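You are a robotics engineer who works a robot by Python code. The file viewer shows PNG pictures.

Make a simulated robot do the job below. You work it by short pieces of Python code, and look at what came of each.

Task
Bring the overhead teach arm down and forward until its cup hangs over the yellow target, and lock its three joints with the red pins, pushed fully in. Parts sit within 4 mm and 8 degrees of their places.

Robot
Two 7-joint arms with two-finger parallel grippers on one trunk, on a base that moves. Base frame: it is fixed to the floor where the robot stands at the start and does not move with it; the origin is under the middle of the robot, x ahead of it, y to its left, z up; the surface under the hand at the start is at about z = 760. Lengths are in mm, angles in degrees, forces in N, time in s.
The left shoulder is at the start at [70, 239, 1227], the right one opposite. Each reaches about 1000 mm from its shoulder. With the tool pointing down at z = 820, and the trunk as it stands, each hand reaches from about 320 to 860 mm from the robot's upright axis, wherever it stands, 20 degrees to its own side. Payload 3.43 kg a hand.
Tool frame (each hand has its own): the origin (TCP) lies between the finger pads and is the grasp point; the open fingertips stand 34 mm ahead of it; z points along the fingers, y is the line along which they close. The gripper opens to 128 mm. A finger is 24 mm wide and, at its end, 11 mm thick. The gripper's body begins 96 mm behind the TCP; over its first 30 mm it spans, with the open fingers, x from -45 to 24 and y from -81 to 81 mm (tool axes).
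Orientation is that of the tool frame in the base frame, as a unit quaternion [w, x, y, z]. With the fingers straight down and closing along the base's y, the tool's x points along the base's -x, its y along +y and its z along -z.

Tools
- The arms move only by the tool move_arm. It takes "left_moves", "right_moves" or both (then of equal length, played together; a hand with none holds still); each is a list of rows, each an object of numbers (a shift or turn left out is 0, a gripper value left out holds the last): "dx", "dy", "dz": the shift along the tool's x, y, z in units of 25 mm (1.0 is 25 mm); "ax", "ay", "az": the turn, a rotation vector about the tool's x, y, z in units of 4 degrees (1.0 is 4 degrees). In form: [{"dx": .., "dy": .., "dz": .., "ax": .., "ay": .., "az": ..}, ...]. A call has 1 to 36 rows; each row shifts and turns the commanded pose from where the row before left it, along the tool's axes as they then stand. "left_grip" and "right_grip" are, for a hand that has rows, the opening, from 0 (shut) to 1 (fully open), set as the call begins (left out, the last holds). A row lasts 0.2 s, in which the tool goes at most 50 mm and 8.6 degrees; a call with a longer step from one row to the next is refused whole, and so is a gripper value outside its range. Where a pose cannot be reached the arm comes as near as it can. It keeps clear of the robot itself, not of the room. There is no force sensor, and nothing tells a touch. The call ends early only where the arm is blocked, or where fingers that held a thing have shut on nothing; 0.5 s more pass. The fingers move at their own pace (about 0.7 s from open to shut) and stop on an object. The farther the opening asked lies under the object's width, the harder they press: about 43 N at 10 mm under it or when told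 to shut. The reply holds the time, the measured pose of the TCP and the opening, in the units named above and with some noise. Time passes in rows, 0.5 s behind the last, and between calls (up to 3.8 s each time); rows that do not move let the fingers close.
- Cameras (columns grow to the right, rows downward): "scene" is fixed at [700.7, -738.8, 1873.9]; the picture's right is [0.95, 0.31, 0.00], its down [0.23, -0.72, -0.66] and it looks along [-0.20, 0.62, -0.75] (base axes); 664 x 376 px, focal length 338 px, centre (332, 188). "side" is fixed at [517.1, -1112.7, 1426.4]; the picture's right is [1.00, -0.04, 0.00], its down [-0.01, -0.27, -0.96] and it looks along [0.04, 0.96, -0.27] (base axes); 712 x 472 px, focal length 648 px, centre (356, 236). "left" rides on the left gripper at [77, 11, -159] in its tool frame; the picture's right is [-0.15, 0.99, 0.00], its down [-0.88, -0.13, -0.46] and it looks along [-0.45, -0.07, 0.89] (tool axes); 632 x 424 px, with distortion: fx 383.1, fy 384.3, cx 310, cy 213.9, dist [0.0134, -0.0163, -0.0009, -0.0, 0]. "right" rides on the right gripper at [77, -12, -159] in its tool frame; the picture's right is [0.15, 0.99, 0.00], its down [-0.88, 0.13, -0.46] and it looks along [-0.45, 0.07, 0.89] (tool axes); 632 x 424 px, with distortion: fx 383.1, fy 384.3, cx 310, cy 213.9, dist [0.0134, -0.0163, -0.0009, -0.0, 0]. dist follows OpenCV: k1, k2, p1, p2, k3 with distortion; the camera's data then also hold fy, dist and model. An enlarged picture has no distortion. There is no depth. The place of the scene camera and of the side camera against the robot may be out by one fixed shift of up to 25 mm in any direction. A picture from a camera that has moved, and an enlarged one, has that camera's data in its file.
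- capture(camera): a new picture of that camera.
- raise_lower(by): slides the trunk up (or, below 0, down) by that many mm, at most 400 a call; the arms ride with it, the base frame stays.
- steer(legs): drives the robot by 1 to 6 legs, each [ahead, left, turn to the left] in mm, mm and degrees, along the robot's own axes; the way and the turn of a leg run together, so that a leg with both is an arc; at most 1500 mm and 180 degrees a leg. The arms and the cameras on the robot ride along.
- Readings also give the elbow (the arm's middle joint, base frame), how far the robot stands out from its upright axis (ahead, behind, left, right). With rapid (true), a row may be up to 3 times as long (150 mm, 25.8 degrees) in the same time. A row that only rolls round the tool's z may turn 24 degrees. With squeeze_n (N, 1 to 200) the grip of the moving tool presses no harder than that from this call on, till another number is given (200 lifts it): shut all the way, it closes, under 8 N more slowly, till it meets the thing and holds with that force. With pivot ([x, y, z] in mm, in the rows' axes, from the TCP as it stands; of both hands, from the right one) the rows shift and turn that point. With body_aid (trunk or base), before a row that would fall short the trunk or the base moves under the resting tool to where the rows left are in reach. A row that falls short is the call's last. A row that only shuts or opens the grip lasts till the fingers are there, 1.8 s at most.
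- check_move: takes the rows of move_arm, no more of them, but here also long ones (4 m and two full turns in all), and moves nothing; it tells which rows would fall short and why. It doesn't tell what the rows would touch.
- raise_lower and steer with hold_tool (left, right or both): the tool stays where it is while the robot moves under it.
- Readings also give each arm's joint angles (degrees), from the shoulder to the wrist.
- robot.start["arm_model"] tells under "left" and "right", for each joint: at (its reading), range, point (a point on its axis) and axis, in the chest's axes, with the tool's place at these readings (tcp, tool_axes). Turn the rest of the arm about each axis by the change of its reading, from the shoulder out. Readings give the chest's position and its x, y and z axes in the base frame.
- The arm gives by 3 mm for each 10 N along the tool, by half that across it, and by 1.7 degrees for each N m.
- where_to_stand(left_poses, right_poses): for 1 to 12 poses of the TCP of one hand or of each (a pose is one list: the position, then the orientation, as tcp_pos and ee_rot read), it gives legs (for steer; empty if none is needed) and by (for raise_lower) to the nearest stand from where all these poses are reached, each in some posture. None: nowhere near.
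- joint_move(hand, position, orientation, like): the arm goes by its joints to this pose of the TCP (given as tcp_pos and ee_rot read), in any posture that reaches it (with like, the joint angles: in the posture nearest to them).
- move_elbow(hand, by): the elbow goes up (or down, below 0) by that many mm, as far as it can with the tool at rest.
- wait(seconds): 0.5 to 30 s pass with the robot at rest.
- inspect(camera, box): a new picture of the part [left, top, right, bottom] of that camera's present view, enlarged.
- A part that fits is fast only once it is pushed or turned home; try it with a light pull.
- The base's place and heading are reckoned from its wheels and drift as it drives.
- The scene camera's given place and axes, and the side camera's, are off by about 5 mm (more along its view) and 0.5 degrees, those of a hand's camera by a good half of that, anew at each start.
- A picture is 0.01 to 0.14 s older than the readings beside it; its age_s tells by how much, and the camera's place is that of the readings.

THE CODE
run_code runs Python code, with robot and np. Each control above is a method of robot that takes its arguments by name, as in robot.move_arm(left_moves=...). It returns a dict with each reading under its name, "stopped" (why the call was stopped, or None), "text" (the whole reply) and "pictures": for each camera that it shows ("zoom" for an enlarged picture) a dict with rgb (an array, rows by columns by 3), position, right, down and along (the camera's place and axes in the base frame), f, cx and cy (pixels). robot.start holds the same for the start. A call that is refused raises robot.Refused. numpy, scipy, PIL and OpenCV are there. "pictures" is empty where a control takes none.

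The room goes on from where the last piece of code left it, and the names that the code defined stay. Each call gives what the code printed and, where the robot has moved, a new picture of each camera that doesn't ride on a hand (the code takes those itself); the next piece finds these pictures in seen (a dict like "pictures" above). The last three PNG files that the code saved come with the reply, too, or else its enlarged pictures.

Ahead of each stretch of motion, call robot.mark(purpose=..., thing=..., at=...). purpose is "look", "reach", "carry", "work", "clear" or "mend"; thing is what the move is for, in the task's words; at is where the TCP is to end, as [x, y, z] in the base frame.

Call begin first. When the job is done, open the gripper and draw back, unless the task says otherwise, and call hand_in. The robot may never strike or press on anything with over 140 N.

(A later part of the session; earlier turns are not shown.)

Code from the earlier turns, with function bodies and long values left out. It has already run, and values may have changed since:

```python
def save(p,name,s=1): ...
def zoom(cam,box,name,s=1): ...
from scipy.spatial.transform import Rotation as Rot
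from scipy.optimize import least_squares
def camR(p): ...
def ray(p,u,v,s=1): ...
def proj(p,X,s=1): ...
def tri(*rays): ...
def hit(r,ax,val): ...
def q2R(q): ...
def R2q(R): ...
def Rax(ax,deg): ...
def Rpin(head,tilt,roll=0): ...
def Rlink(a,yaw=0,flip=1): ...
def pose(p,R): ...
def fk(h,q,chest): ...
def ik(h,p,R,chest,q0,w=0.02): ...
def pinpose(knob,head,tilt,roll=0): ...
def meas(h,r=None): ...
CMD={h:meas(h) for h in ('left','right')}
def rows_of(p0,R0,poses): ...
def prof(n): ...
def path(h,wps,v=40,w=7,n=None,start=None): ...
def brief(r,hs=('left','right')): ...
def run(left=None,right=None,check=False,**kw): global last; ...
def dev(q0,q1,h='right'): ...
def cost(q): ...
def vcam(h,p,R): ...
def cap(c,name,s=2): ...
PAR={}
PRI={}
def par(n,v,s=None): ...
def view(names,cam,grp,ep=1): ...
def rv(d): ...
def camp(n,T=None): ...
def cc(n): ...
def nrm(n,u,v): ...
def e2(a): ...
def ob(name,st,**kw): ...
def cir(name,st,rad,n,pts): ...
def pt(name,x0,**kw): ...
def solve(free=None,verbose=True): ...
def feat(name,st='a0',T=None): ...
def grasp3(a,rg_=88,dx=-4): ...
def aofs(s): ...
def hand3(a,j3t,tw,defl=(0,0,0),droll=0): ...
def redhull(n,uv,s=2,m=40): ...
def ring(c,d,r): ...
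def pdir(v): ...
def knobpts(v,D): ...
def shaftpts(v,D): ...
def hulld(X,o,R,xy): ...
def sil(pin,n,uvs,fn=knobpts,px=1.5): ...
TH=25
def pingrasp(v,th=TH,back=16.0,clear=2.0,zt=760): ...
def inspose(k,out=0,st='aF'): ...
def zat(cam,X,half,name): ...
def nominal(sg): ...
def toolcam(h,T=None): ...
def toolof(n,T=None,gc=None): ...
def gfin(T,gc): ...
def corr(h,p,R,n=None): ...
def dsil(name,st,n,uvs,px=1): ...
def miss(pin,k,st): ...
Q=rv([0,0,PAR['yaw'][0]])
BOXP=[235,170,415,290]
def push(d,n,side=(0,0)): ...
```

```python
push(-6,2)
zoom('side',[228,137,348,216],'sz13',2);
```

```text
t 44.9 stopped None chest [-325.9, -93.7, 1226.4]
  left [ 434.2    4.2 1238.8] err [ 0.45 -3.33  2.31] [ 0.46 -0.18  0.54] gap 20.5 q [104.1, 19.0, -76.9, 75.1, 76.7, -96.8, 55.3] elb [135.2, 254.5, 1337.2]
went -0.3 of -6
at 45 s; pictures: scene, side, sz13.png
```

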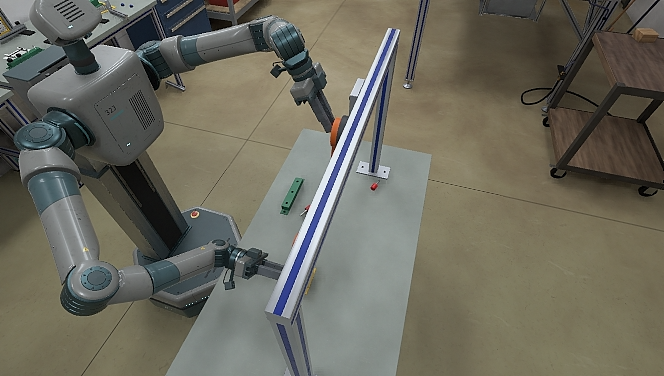

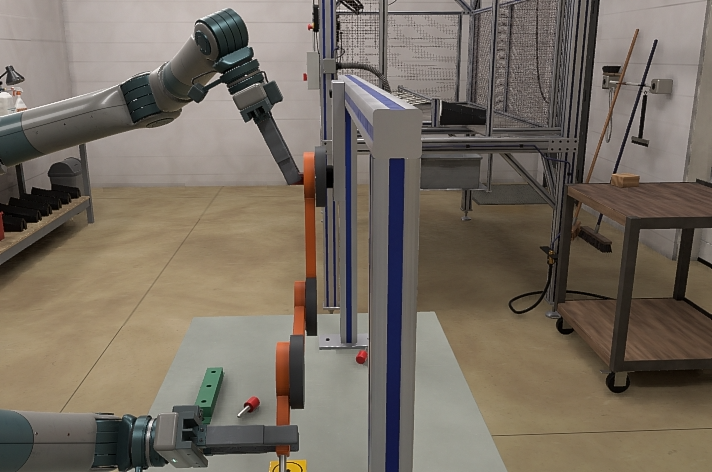

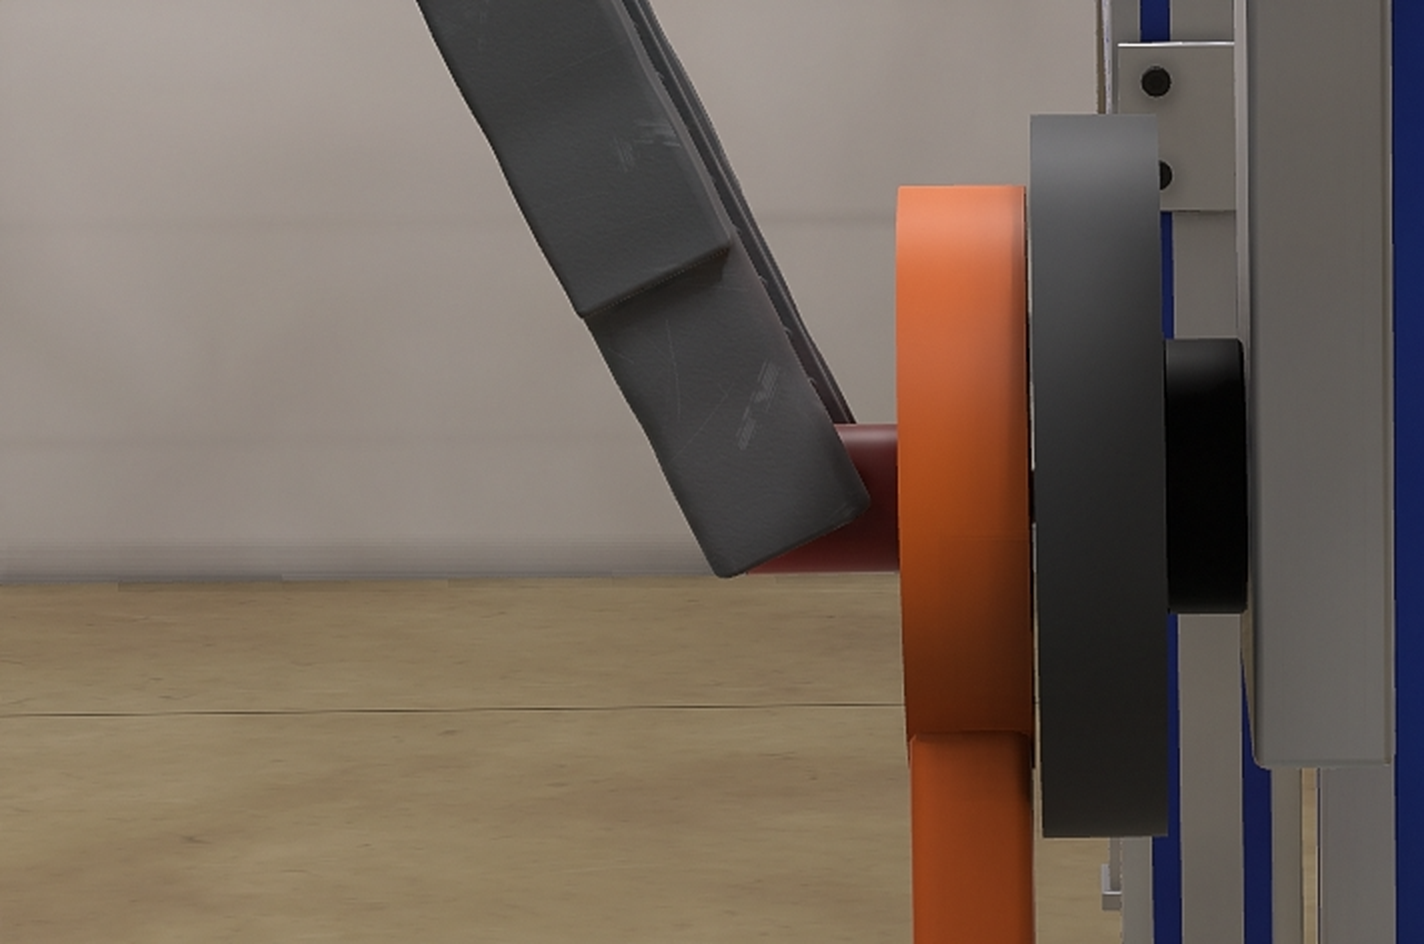

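```python
def boxpts(x,y,z,n=6): return np.array(np.meshgrid(np.linspace(*x,n),np.linspace(*y,n),np.linspace(*z,n))).reshape(3,-1).T
def handpts(gap,pin=False):
    g=gap/2; L=[boxpts((-12,12),(g,g+16),(-96,34)),boxpts((-12,12),(-g-16,-g),(-96,34)),boxpts((-45,24),(-81,81),(-140,-96),9),boxpts((-45,45),(-45,45),(-280,-140)),boxpts((55,105),(-30,45),(-190,-140))]
    if pin: L.append(np.array([[-16.5,0,37.3]])+np.outer(np.linspace(0,36,5),[-.906,0,.423]))
    return np.vstack(L)
def clear(X,st):
    Ql=rv([0,0,PAR['yaw'][0]]); a=PAR[st]; D={}
    for k in (1,2,3):
        x=(X-feat('J%d'%k,st))@Ql; r=np.linalg.norm(x[:,1:],axis=1)
        D['J%d'%k]=np.hypot(np.maximum(0,r-42),np.maximum(0,np.abs(x[:,0]-9)-9)); D['G%d'%k]=np.hypot(np.maximum(0,r-52),np.maximum(0,np.abs(x[:,0]-28)-9))
        e=e2(a[k-1]); t=np.clip(x@e,0,PAR['L'][k-1]); r=np.linalg.norm((x-np.outer(t,e))[:,1:],axis=1); D['L%d'%k]=np.hypot(np.maximum(0,r-20),np.maximum(0,np.abs(x[:,0]-9)-9))
        if k in PINNED: D['K%d'%k]=np.linalg.norm(X-feat('H%d'%k,st)+[14,0,0],axis=1)-17
    for n,lo,hi in (('post',[525,278,760],[572,324,1380]),('beam',[515,-600,1310],[585,324,1380]),('rack',[242,-42,760],[280,152,787]),('table',[130,-700,700],[800,520,761]),('foot',[476,268,760],[622,334,770])):
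        D[n]=np.linalg.norm(np.maximum(0,np.maximum(np.array(lo)-X,X-np.array(hi))),axis=1)
    k=min(D,key=lambda k:D[k].min()); return k,round(float(D[k].min()))
PINNED=[1]
def sweep(pl,gap,st,pin=False):
    H=handpts(gap,pin); print([clear(p+H@R.T,st) for p,R in pl])
gA,RA=pingrasp(PAR['pA'],zt=760.7,back=15.7)
c0,R0=CMD['left']
pl=path('left',[(c0+[-48,6,8],R0),([335,55,1120],Rpin(-38,TH)),(gA-RA[:,2]*40+[0,0,-2],RA)],v=42,w=7.5)
sweep(pl,59,'a11')
p,R=toolof('right10'); j3t=R.T@(feat('J3','a11')-p); ha=np.degrees(np.arctan2(R[2,0],(Q.T@R)[1,0])); print(j3t,ha)
tw=ha-PAR['a11'][2]
r0,RR0=CMD['right']; r1=r0+[0,3.8,-3.8]
pr=[(r0+(r1-r0)*s,RR0) for s in (.4,1,1,1)]
aS=np.array([-105,-172.9,PAR['a11'][2]]); aE=np.array([-105,-175.1,-110.]); m=len(pl)-4
pS,RS=hand3(aS,j3t,tw); dS=pS-r1; print(dS)
for s in prof(m):
    u=min(1,s*3); pr.append(hand3(aS+(aE-aS)*s,j3t,tw,dS*(1-u)+np.array([1.3,0,-3.5])*u,-0.6*u))
print(np.array([p for p,_ in pr]))
run(left=pl,right=pr,check=True);
```

```text
[('K1', 11), ('K1', 14), ('K1', 28), ('K1', 40), ('K1', 54), ('K1', 74), ('K1', 94), ('K1', 108), ('K1', 105), ('K1', 100), ('K1', 97), ('K1', 98), ('K1', 99), ('K1', 100), ('K1', 104), ('J2', 108), ('G2', 99), ('G2', 83), ('G2', 71), ('rack', 57), ('rack', 46), ('table', 40), ('table', 36)]
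[-92.22   1.46   3.88] -134.9208151467248
[ 0.8  -8.18 -2.81]
[[ 427.65 -337.6   923.75]
 [ 427.65 -335.32  921.47]
 [ 427.65 -335.32  921.47]
 [ 427.65 -335.32  921.47]
 [ 427.63 -335.28  921.26]
 [ 427.57 -335.17  920.64]
 [ 427.46 -334.94  919.65]
 [ 427.33 -334.63  918.5 ]
 [ 427.2  -334.26  917.4 ]
 [ 427.07 -333.85  916.36]
 [ 426.96 -333.13  915.36]
 [ 426.92 -331.09  914.31]
 [ 426.88 -329.01  913.32]
 [ 426.84 -326.88  912.38]
 [ 426.8  -324.72  911.51]
 [ 426.76 -322.52  910.71]
 [ 426.72 -320.28  909.96]
 [ 426.68 -318.    909.28]
 [ 426.63 -315.7   908.67]
 [ 426.59 -313.36  908.12]
 [ 426.55 -311.39  907.72]
 [ 426.53 -310.2   907.5 ]
 [ 426.52 -309.8   907.43]]
23 rows: every row is in reach
at 45 s; pictures: scene, side
```

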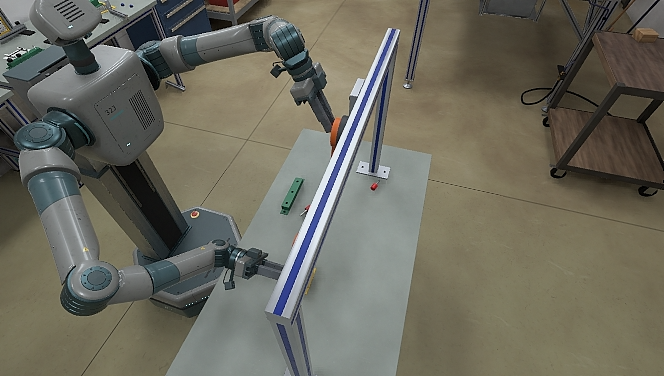

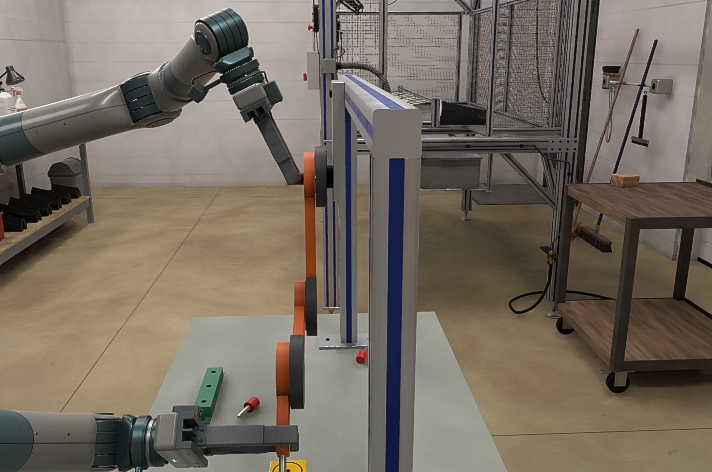

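```python
robot.mark(purpose='clear',thing='red pin in the shoulder joint',at=[float(x) for x in c0+[-48,6,8]])
run(left=[CMD['left']]*2,right=pr[:2],left_grip=0.46)
zoom('left',[235,150,415,290],'l13a',2); zoom('left',[0,0,300,160],'l13b',2); cap('right','right11');
```

```text
t 46.6 stopped None chest [-327.2, -95.2, 1227.2]
  left [ 430.9    6.7 1240.4] err [-2.85 -0.83  3.91] [-0.09 -0.07 -0.17] gap 59.3 q [104.0, 19.7, -76.6, 76.0, 76.9, -96.6, 55.1] elb [135.0, 260.9, 1336.9]
  right [ 429.2 -343.1  918.4] err [ 1.55 -7.78 -3.07] [ 0.76  0.33 -0.55] gap 31.9 q [72.1, 41.6, -114.0, 100.5, -34.8, -71.2, 79.0] elb [58.3, -594.2, 1110.8]
at 47 s; pictures: scene, side, l13a.png, l13b.png, right11.png
```

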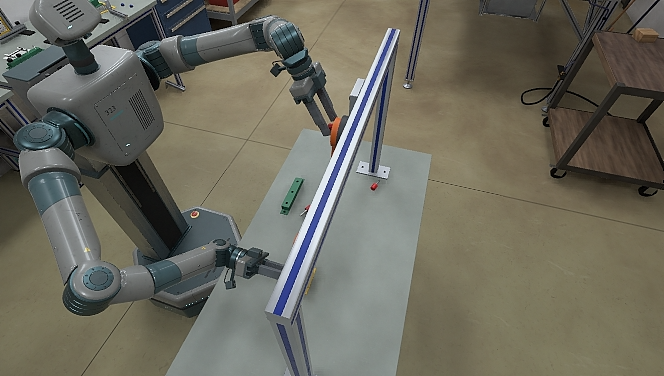

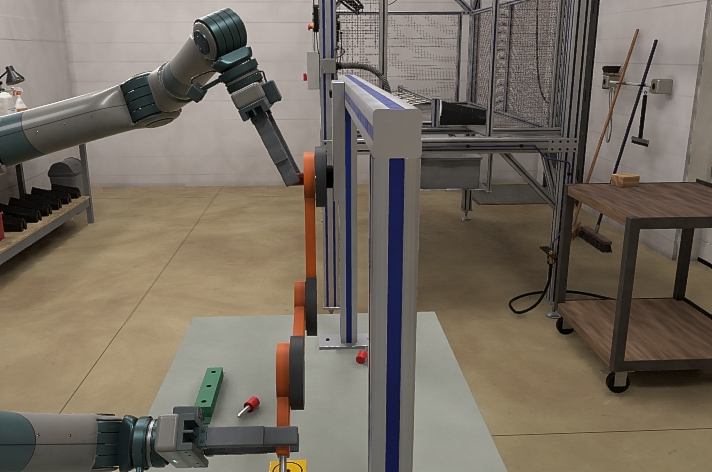

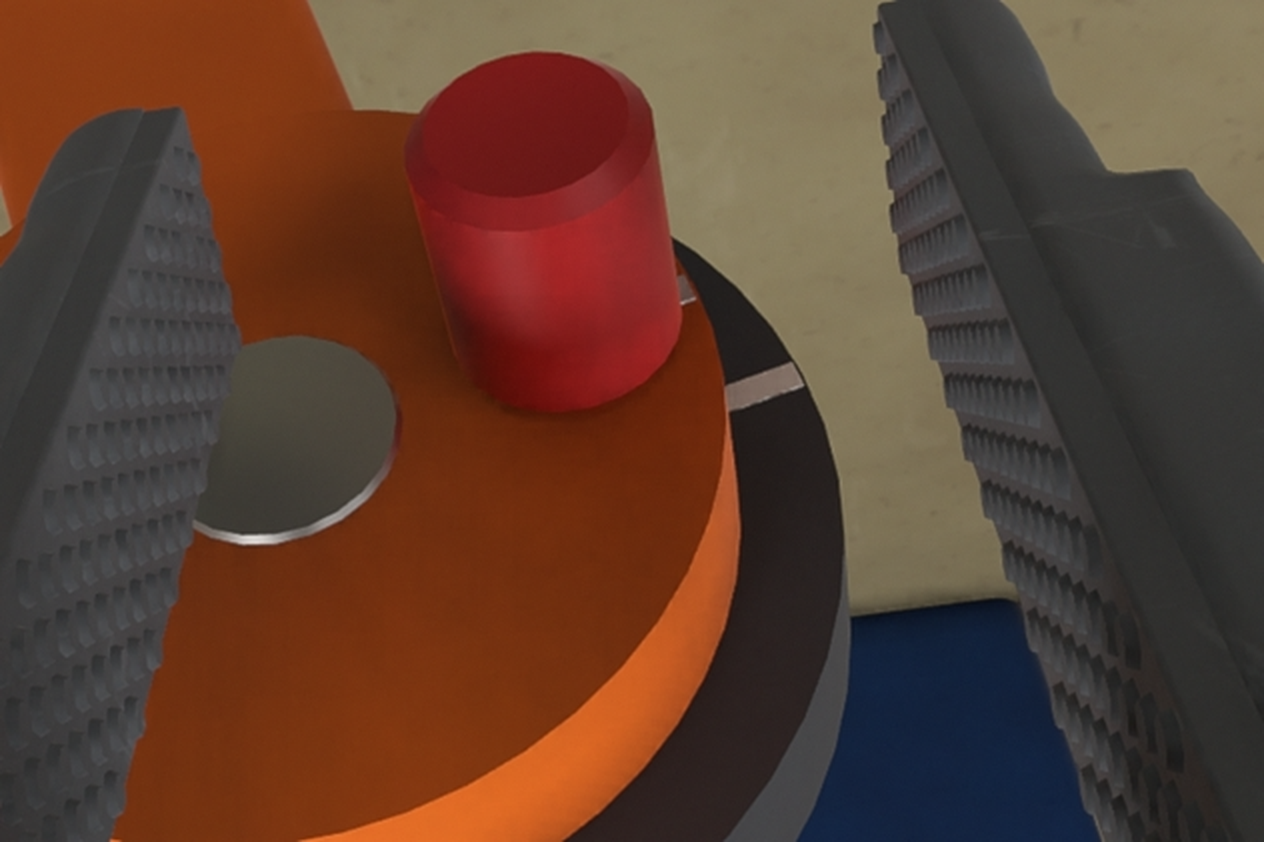

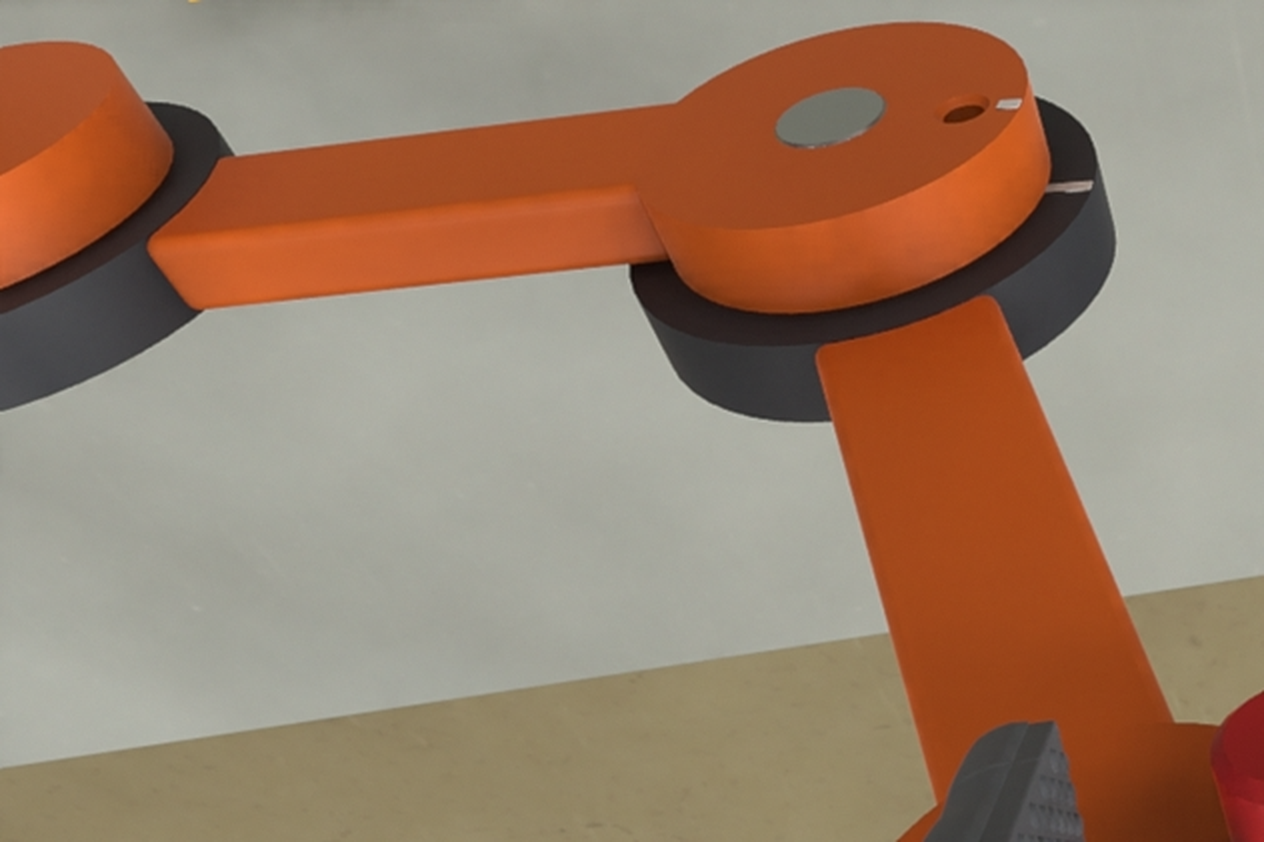

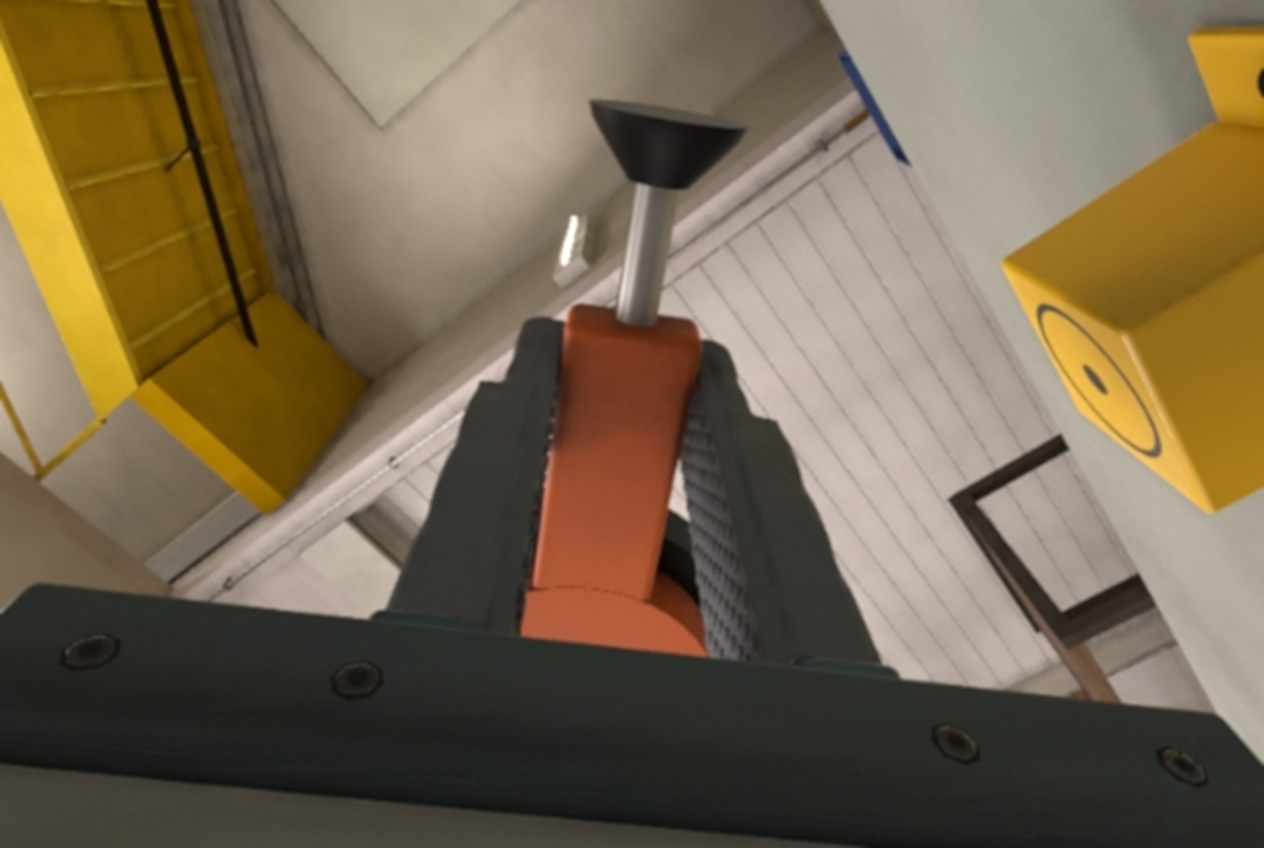

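```python
view(['l13a','l13b'],'left','l13'); view(['right11'],'right','r11')
par('a12',[-105,-173,-135])
ob('S1','a12',l13a=(798,373)); ob('C2','a12',l13b=(830,116)); ob('H2','a12',l13b=(962,109)); ob('M2','a12',l13b=(1008,104)); ob('S2','a12',l13b=(1092,185))
cir('J1','a12','Ro','l13a',[(380,110),(700,298),(728,440),(690,570),(600,690),(450,793),(310,836)]); cir('G1','a12','Rg','l13a',[(740,285),(838,500),(800,710),(730,830)])
ob('U3','a12',right11=(668,113)); ob('tgt',None,right11=(1095,380))
cir('J3','a12','Ro','l13b',[(60,41),(105,53),(5,46)]); cir('J3','a12','Ro','right11',[(535,589),(590,587),(650,600),(697,629)])
solve(verbose=['J1','yaw','a11','a12','lock','tgt','g_l13']); print(np.diff(PAR['a12']))
robot.mark(purpose='reach',thing='red pin for the elbow joint',at=[float(x) for x in gA])
run(left=pl,right=pr[3:]+[pr[-1]]*3)
cap('right','right12'); cap('left','left14'); zat('left',PAR['pA'][:3],75,'l14a');
```

```text
J1 [ 464.3   -20.57 1220.46] +- [0.56 0.33 0.54]
yaw [1.12] +- [0.07]
lock [-104.9   -70.1    84.52] +- [0.5  0.43 0.35]
tgt [ 440.4  -277.07  822.64] +- [0.69 0.5  0.6 ]
a11 [-105.88 -173.87 -135.8 ] +- [0.1  0.15 0.23]
g_l13 [-0.55  0.37 -0.1  -0.01 -0.03  0.06] +- [0.35 0.33 0.36 0.07 0.07 0.08]
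a12 [-105.12 -173.13 -134.91] +- [0.12 0.16 0.24]
rms 0.4643357715115105 bad [] []
[-68.02  38.22]
t 52.4 stopped None chest [-325.1, -93.5, 1227.0]
  left [364.4  37.1 834.5] err [-1.13  1.    1.66] [ 0.06 -0.2   0.27] gap 59.3 q [69.5, 25.7, -77.2, 64.1, 96.3, -79.7, -80.6] elb [111.5, 302.0, 1093.4]
  right [ 427.9 -310.8  900.4] err [ 1.38 -1.   -7.03] [-1.57  0.61 -0.27] gap 31.9 q [65.9, 39.1, -106.9, 98.9, -36.2, -70.7, 98.6] elb [55.2, -577.5, 1074.8]
at 52 s; pictures: scene, side, right12.png, left14.png, l14a.png
```

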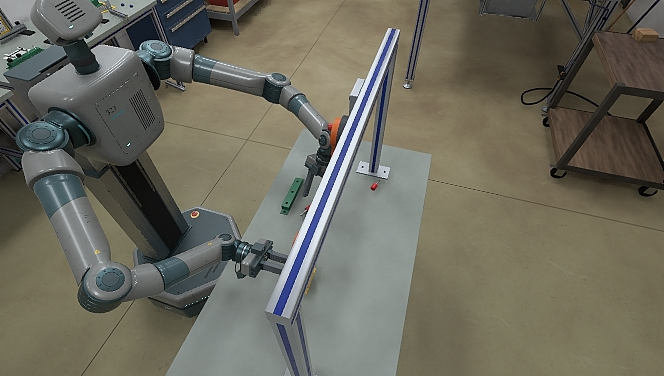

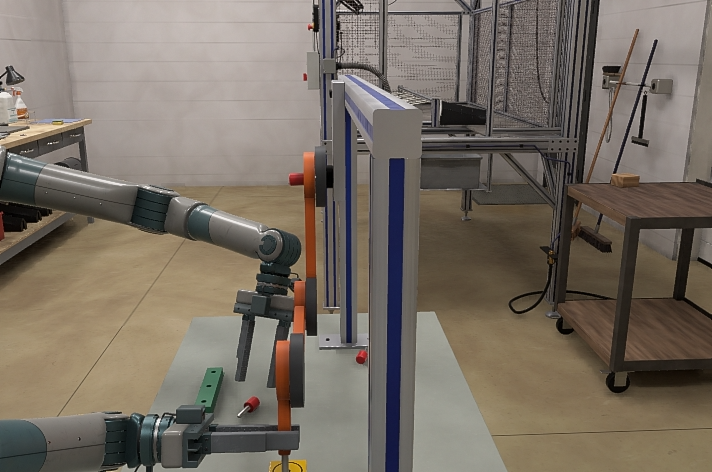

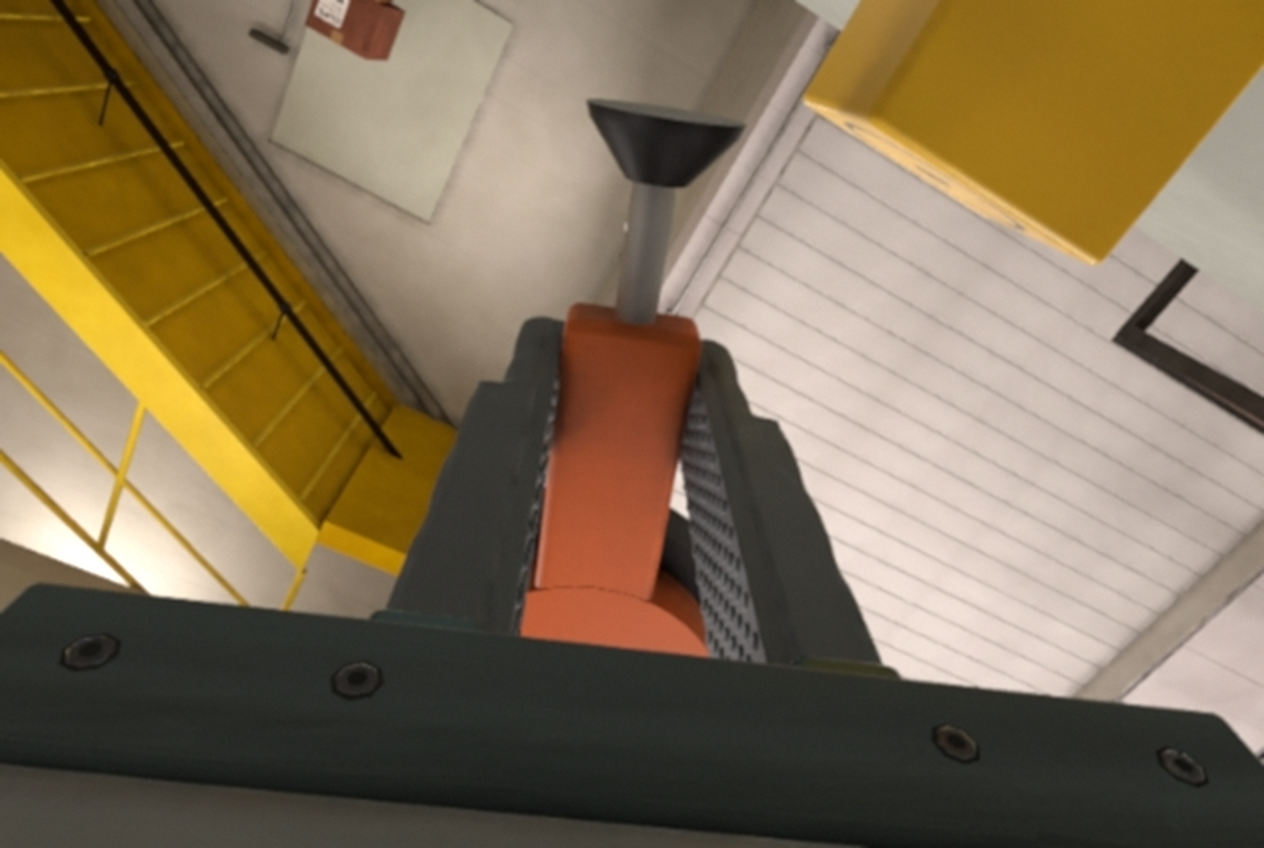

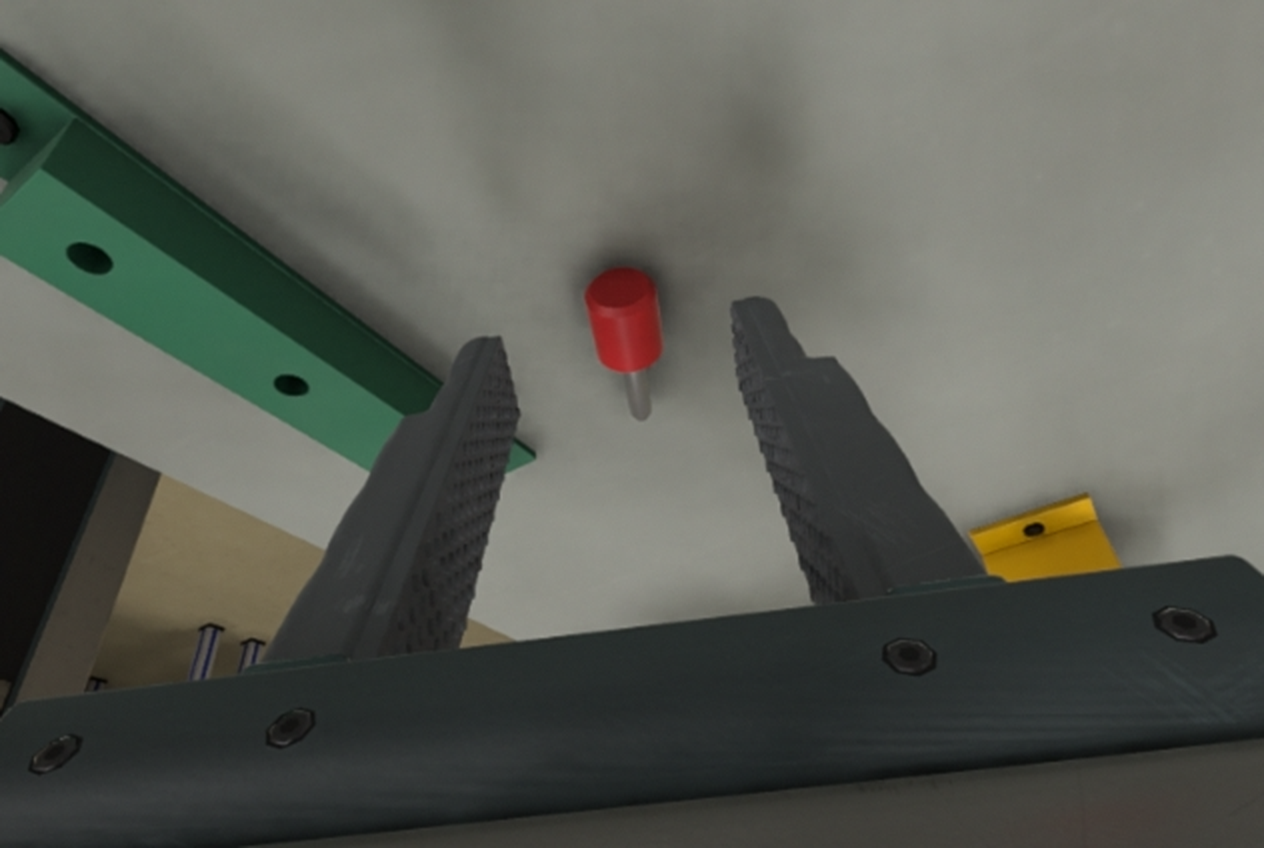

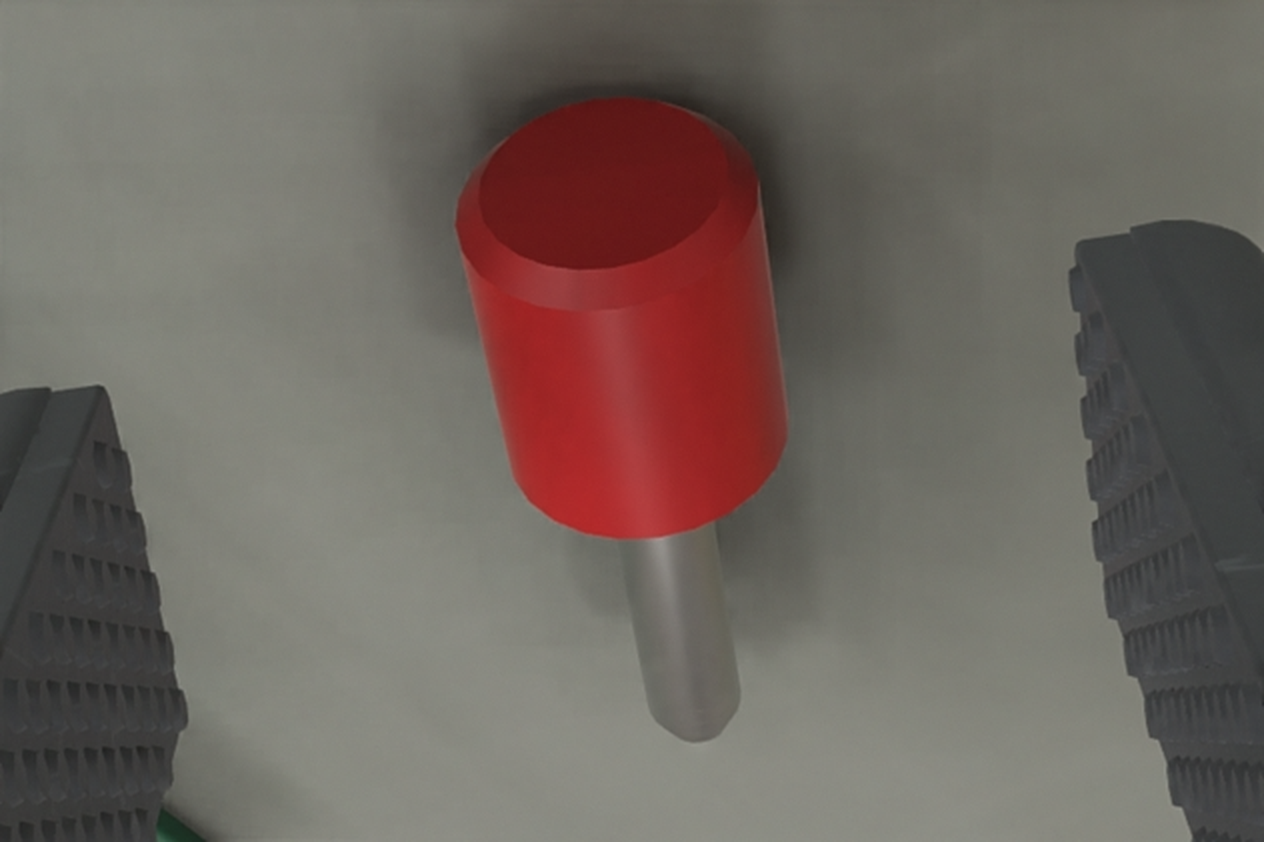

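```python
view(['left14','l14a'],'left','l14'); view(['right12'],'right','r12')
sil('pA','l14a',redhull('l14a',(620,380)),px=2); sil('pA','l14a',[(621,545),(636,630),(650,710),(697,742),(740,695),(728,610),(715,528)],shaftpts,1.5)
ob('k3',None,left14=(89,258)); ob('k2',None,left14=(291,384)); ob('tb',None,left14=(1034,528,2))
par('a13',[-105,-174,-111]); ob('U3','a13',right12=(665,112)); ob('tgt',None,right12=(935,180)); cir('J3','a13','Ro','right12',[(535,589),(590,587),(650,600),(697,629)])
solve(free=['pA','g_l14','g_r12','a13']); print(np.diff(PAR['a13']))
gA,RA=pingrasp(PAR['pA'],zt=760.7,back=15.7)
run(left=path('left',[corr('left',gA,RA,'l14a')],v=11)); print(meas('left')[0]-gA)
def pin_in_tool(name):
    zoom('left',[235,140,395,260],name,2); o,R=toolcam('left')
    uv=redhull(name,(620,330)); d=np.array([nrm(name,*x) for x in uv]); xy=d[:,:2]/d[:,2:]
    def f(x): return hulld(knobpts(np.r_[x,180,25],PAR['D']),o,R,xy)*1e3
    s=least_squares(f,[-16,0,37],loss='soft_l1'); return s.x,np.sqrt((s.fun**2).mean())
x,e=pin_in_tool('l15a'); print(x,e)
if e<2 and np.abs(x-[-16,0,36.7]).max()<2.2:
    run(left=[CMD['left']],left_grip=0); zoom('left',[235,140,395,260],'l16a',2)
```

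```text
pA [ 346.91   -4.86  771.82 -114.39   -0.07] +- [0.09 0.1  0.13 0.17 0.25]
g_l14 [-0.46 -0.56  0.36  0.13 -0.09 -0.02] +- [0.34 0.38 0.32 0.09 0.08 0.08]
g_r12 [-0.19  0.12 -0.19 -0.05 -0.04 -0.01] +- [0.33 0.32 0.34 0.09 0.09 0.1 ]
a13 [-105.07 -174.13 -111.29] +- [0.19 0.13 0.26]
rms 0.4746418500411447 bad [] []
[-69.06  62.84]
t 54.0 stopped None chest [-325.5, -94.1, 1225.8]
  left [359.6  20.5 800.2] err [-0.23  0.03  3.98] [ 0.19 -0.35 -0.17] gap 59.3 q [67.5, 23.7, -79.0, 62.1, 95.8, -76.8, -81.8] elb [113.5, 289.7, 1074.0]
[ 1.03 -0.36  1.61]
[-12.36   0.04  36.7 ] 0.6600707047079726
at 54 s; pictures: scene, side, l15a.png
```

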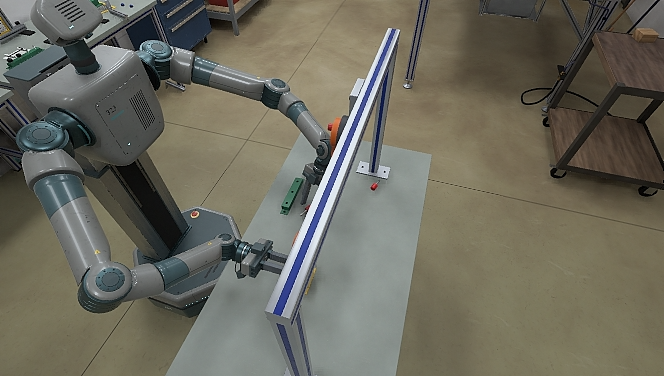

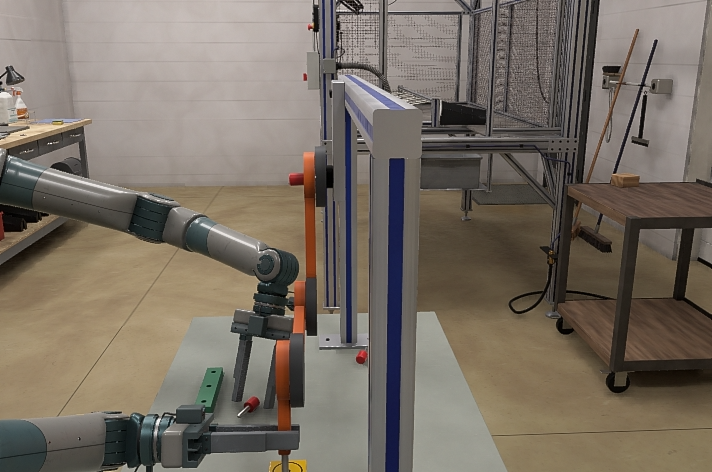

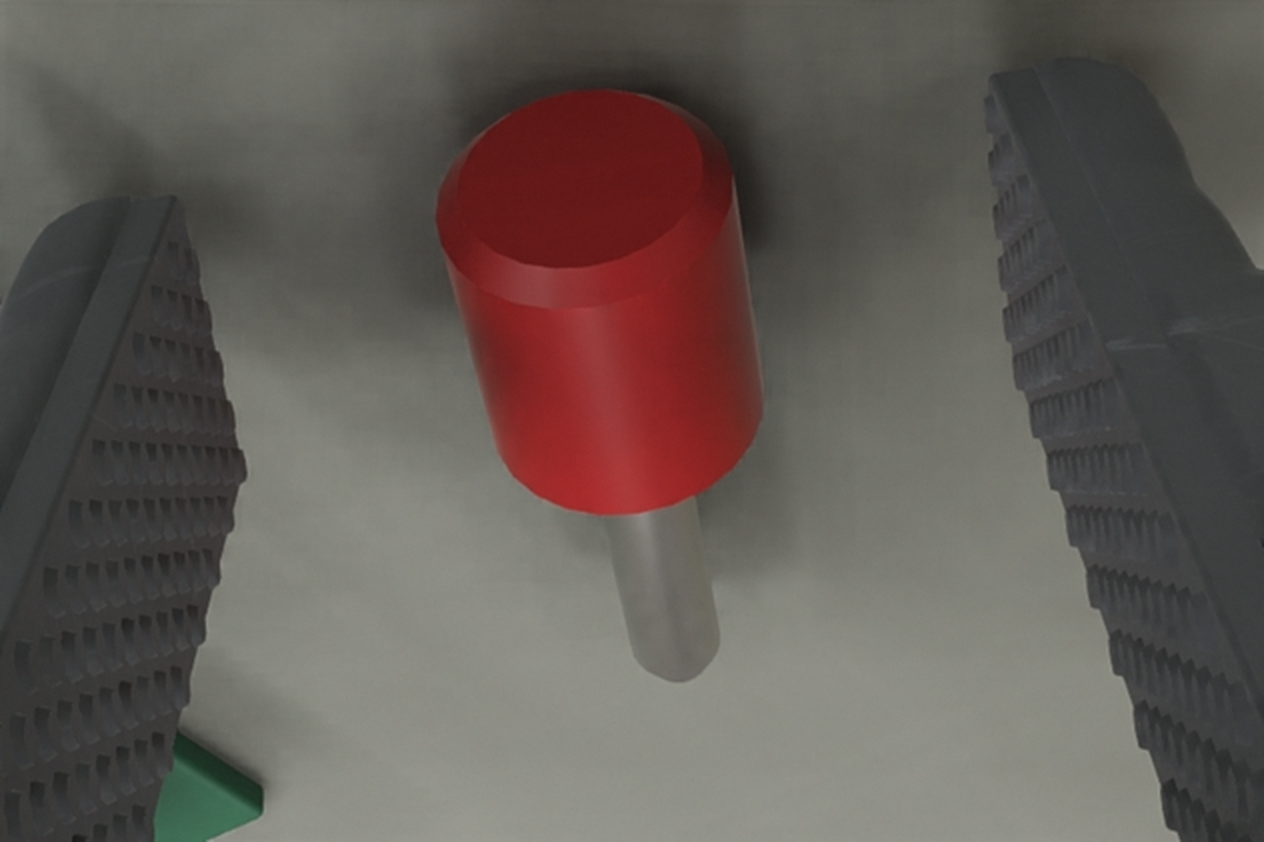

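```python
run(left=[(CMD['left'][0]+[0,0,-1.7]-pdir(PAR['pA'])*1.2,CMD['left'][1])])
run(left=[CMD['left']],left_grip=0); print(meas('left')[0]-gA)
zoom('left',[235,140,395,260],'l16a',2)
PAR['aF']=np.array([-105,-175.1,-90.3]); PRI['aF']=(PAR['aF'].copy(),np.ones(3)*.1)
p2,R2=inspose(2,52)
c0,R0=CMD['left']
pl=path('left',[(c0+[0,4,45],Rpin(-112,TH)),(p2+[-14,12,-30],Rpin(-14,TH)),(p2+[1.5,1,-3],R2)],v=42,w=7.5)
sweep(pl,21,'a13',True)
a13=PAR['a13'].copy(); p,R=toolof('right12'); j3t=R.T@(feat('J3','a13')-p); tw=np.degrees(np.arctan2(R[2,0],(Q.T@R)[1,0]))-a13[2]; print(j3t,tw)
pS,RS=hand3(a13,j3t,tw); dS=pS-CMD['right'][0]; dr=np.degrees(Rot.from_matrix(RS@CMD['right'][1].T).as_rotvec())[0]; print(dS,dr)
pr=[]
for s in prof(len(pl)):
    u=min(1,s*4); pr.append(hand3(a13+(PAR['aF']-a13)*[0,u,s],j3t,tw,dS,dr))
print(pr[-1][0]); run(left=pl,right=pr,check=True);
```

```text
t 54.6 stopped None chest [-325.6, -94.2, 1225.8]
  left [358.9  21.4 798.2] err [-1.42 -0.17  3.68] [ 0.19 -0.35 -0.17] gap 59.3 q [67.4, 23.5, -79.0, 61.6, 95.7, -76.8, -82.1] elb [115.0, 288.3, 1077.4]
t 55.3 stopped None chest [-325.6, -94.2, 1225.8]
  left [359.2  21.7 798.4] err [-1.12  0.13  3.88] [ 0.26 -0.   -0.09] gap 20.3 q [67.5, 23.4, -78.9, 61.2, 95.9, -77.1, -82.3] elb [113.8, 288.4, 1077.7]
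[ 0.63  0.84 -0.19]
[('table', 4), ('table', 26), ('G2', 46), ('G2', 43), ('G2', 42), ('G2', 43), ('G2', 47), ('G2', 54), ('G2', 62), ('G2', 70), ('J2', 74), ('J2', 64), ('J2', 54), ('J2', 45), ('J2', 38), ('J2', 33), ('J2', 30), ('J2', 26), ('J2', 18), ('J2', 14), ('J2', 12)]
[-92.14   1.33   2.81] 1.072673407365059
[ 2.75 -0.92 -5.93] -1.6573249522016926
[ 425.89 -277.13  904.66]
21 rows: every row is in reach
at 55 s; pictures: scene, side, l16a.png
```

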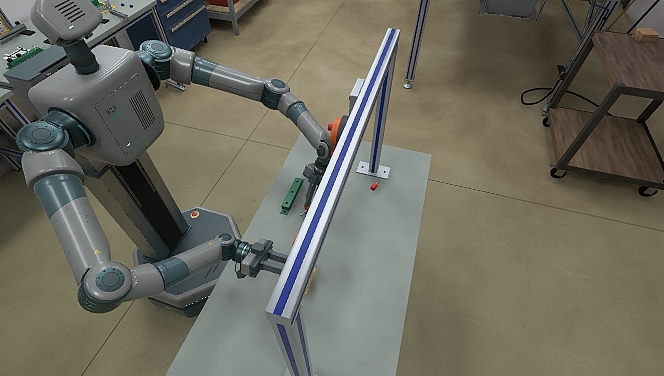

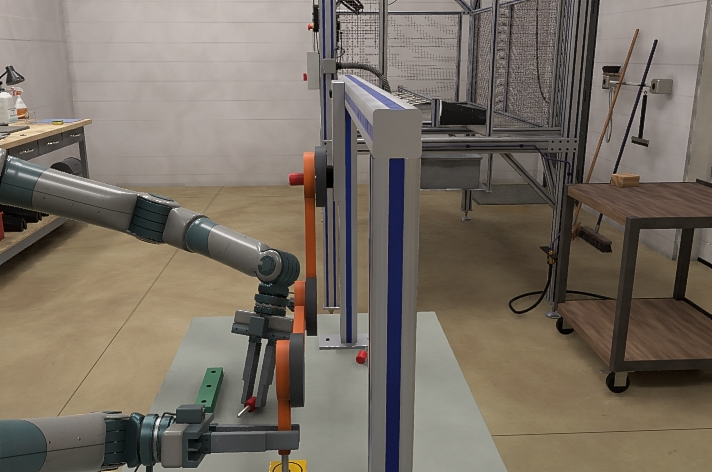

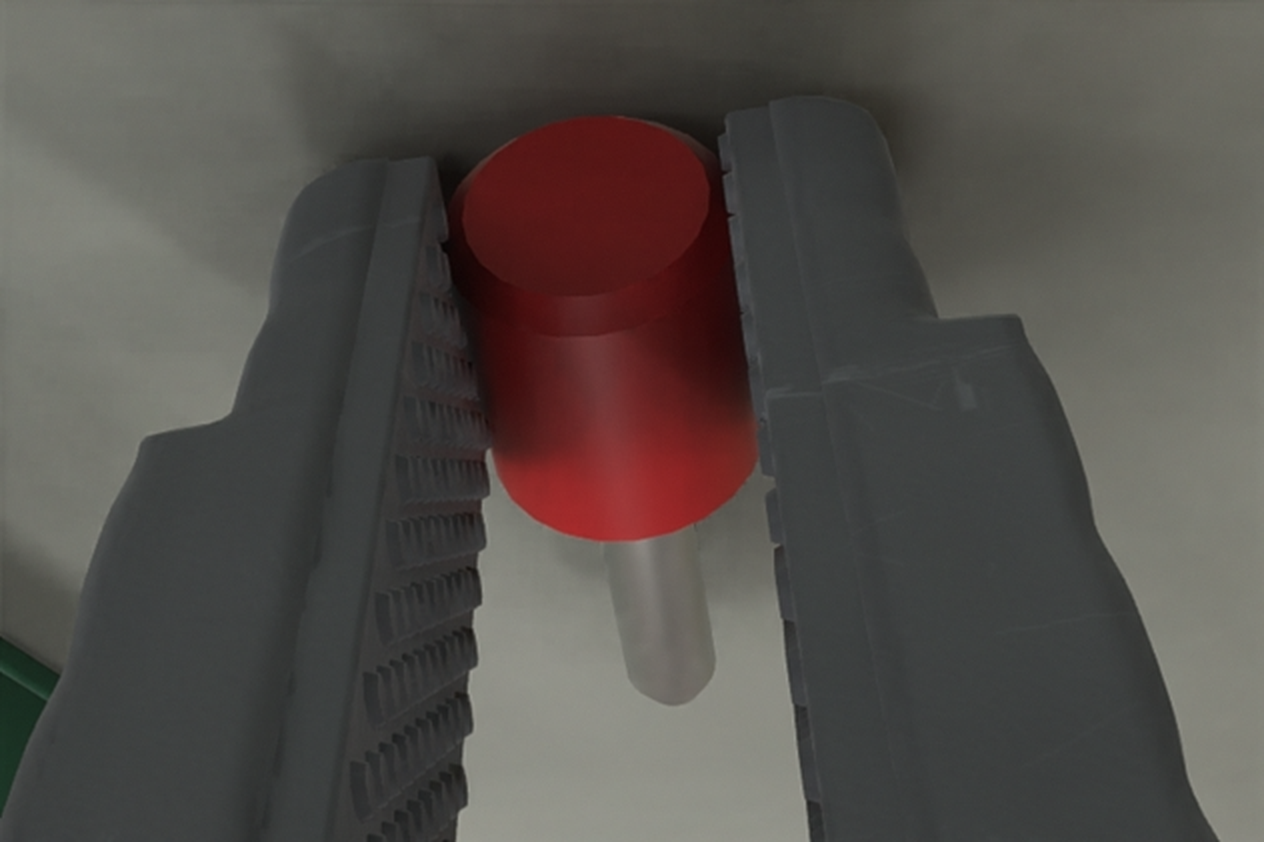

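```python
robot.mark(purpose='carry',thing='red pin to the elbow joint of the teach arm',at=[float(x) for x in inspose(2)[0]])
run(left=pl,right=pr)
cap('left','left17'); zoom('left',[235,170,415,310],'l17a',2); zoom('side',[218,260,338,339],'sz14',2); cap('right','right13');
```

```text
t 60.1 stopped None chest [-325.9, -94.2, 1225.4]
  left [ 365.8  -51.2 1040.2] err [-1.11 -1.18  3.49] [ 0.3  -0.18 -0.35] gap 20.3 q [85.3, 19.8, -78.5, 97.2, 61.7, -94.3, 74.2] elb [149.3, 257.5, 1200.8]
  right [ 427.2 -278.4  899.5] err [ 1.31 -1.27 -5.16] [-1.14  0.61  0.03] gap 31.9 q [61.7, 36.3, -100.8, 98.3, -36.6, -70.6, 114.9] elb [54.0, -556.5, 1050.3]
at 60 s; pictures: scene, side, l17a.png, sz14.png, right13.png
```

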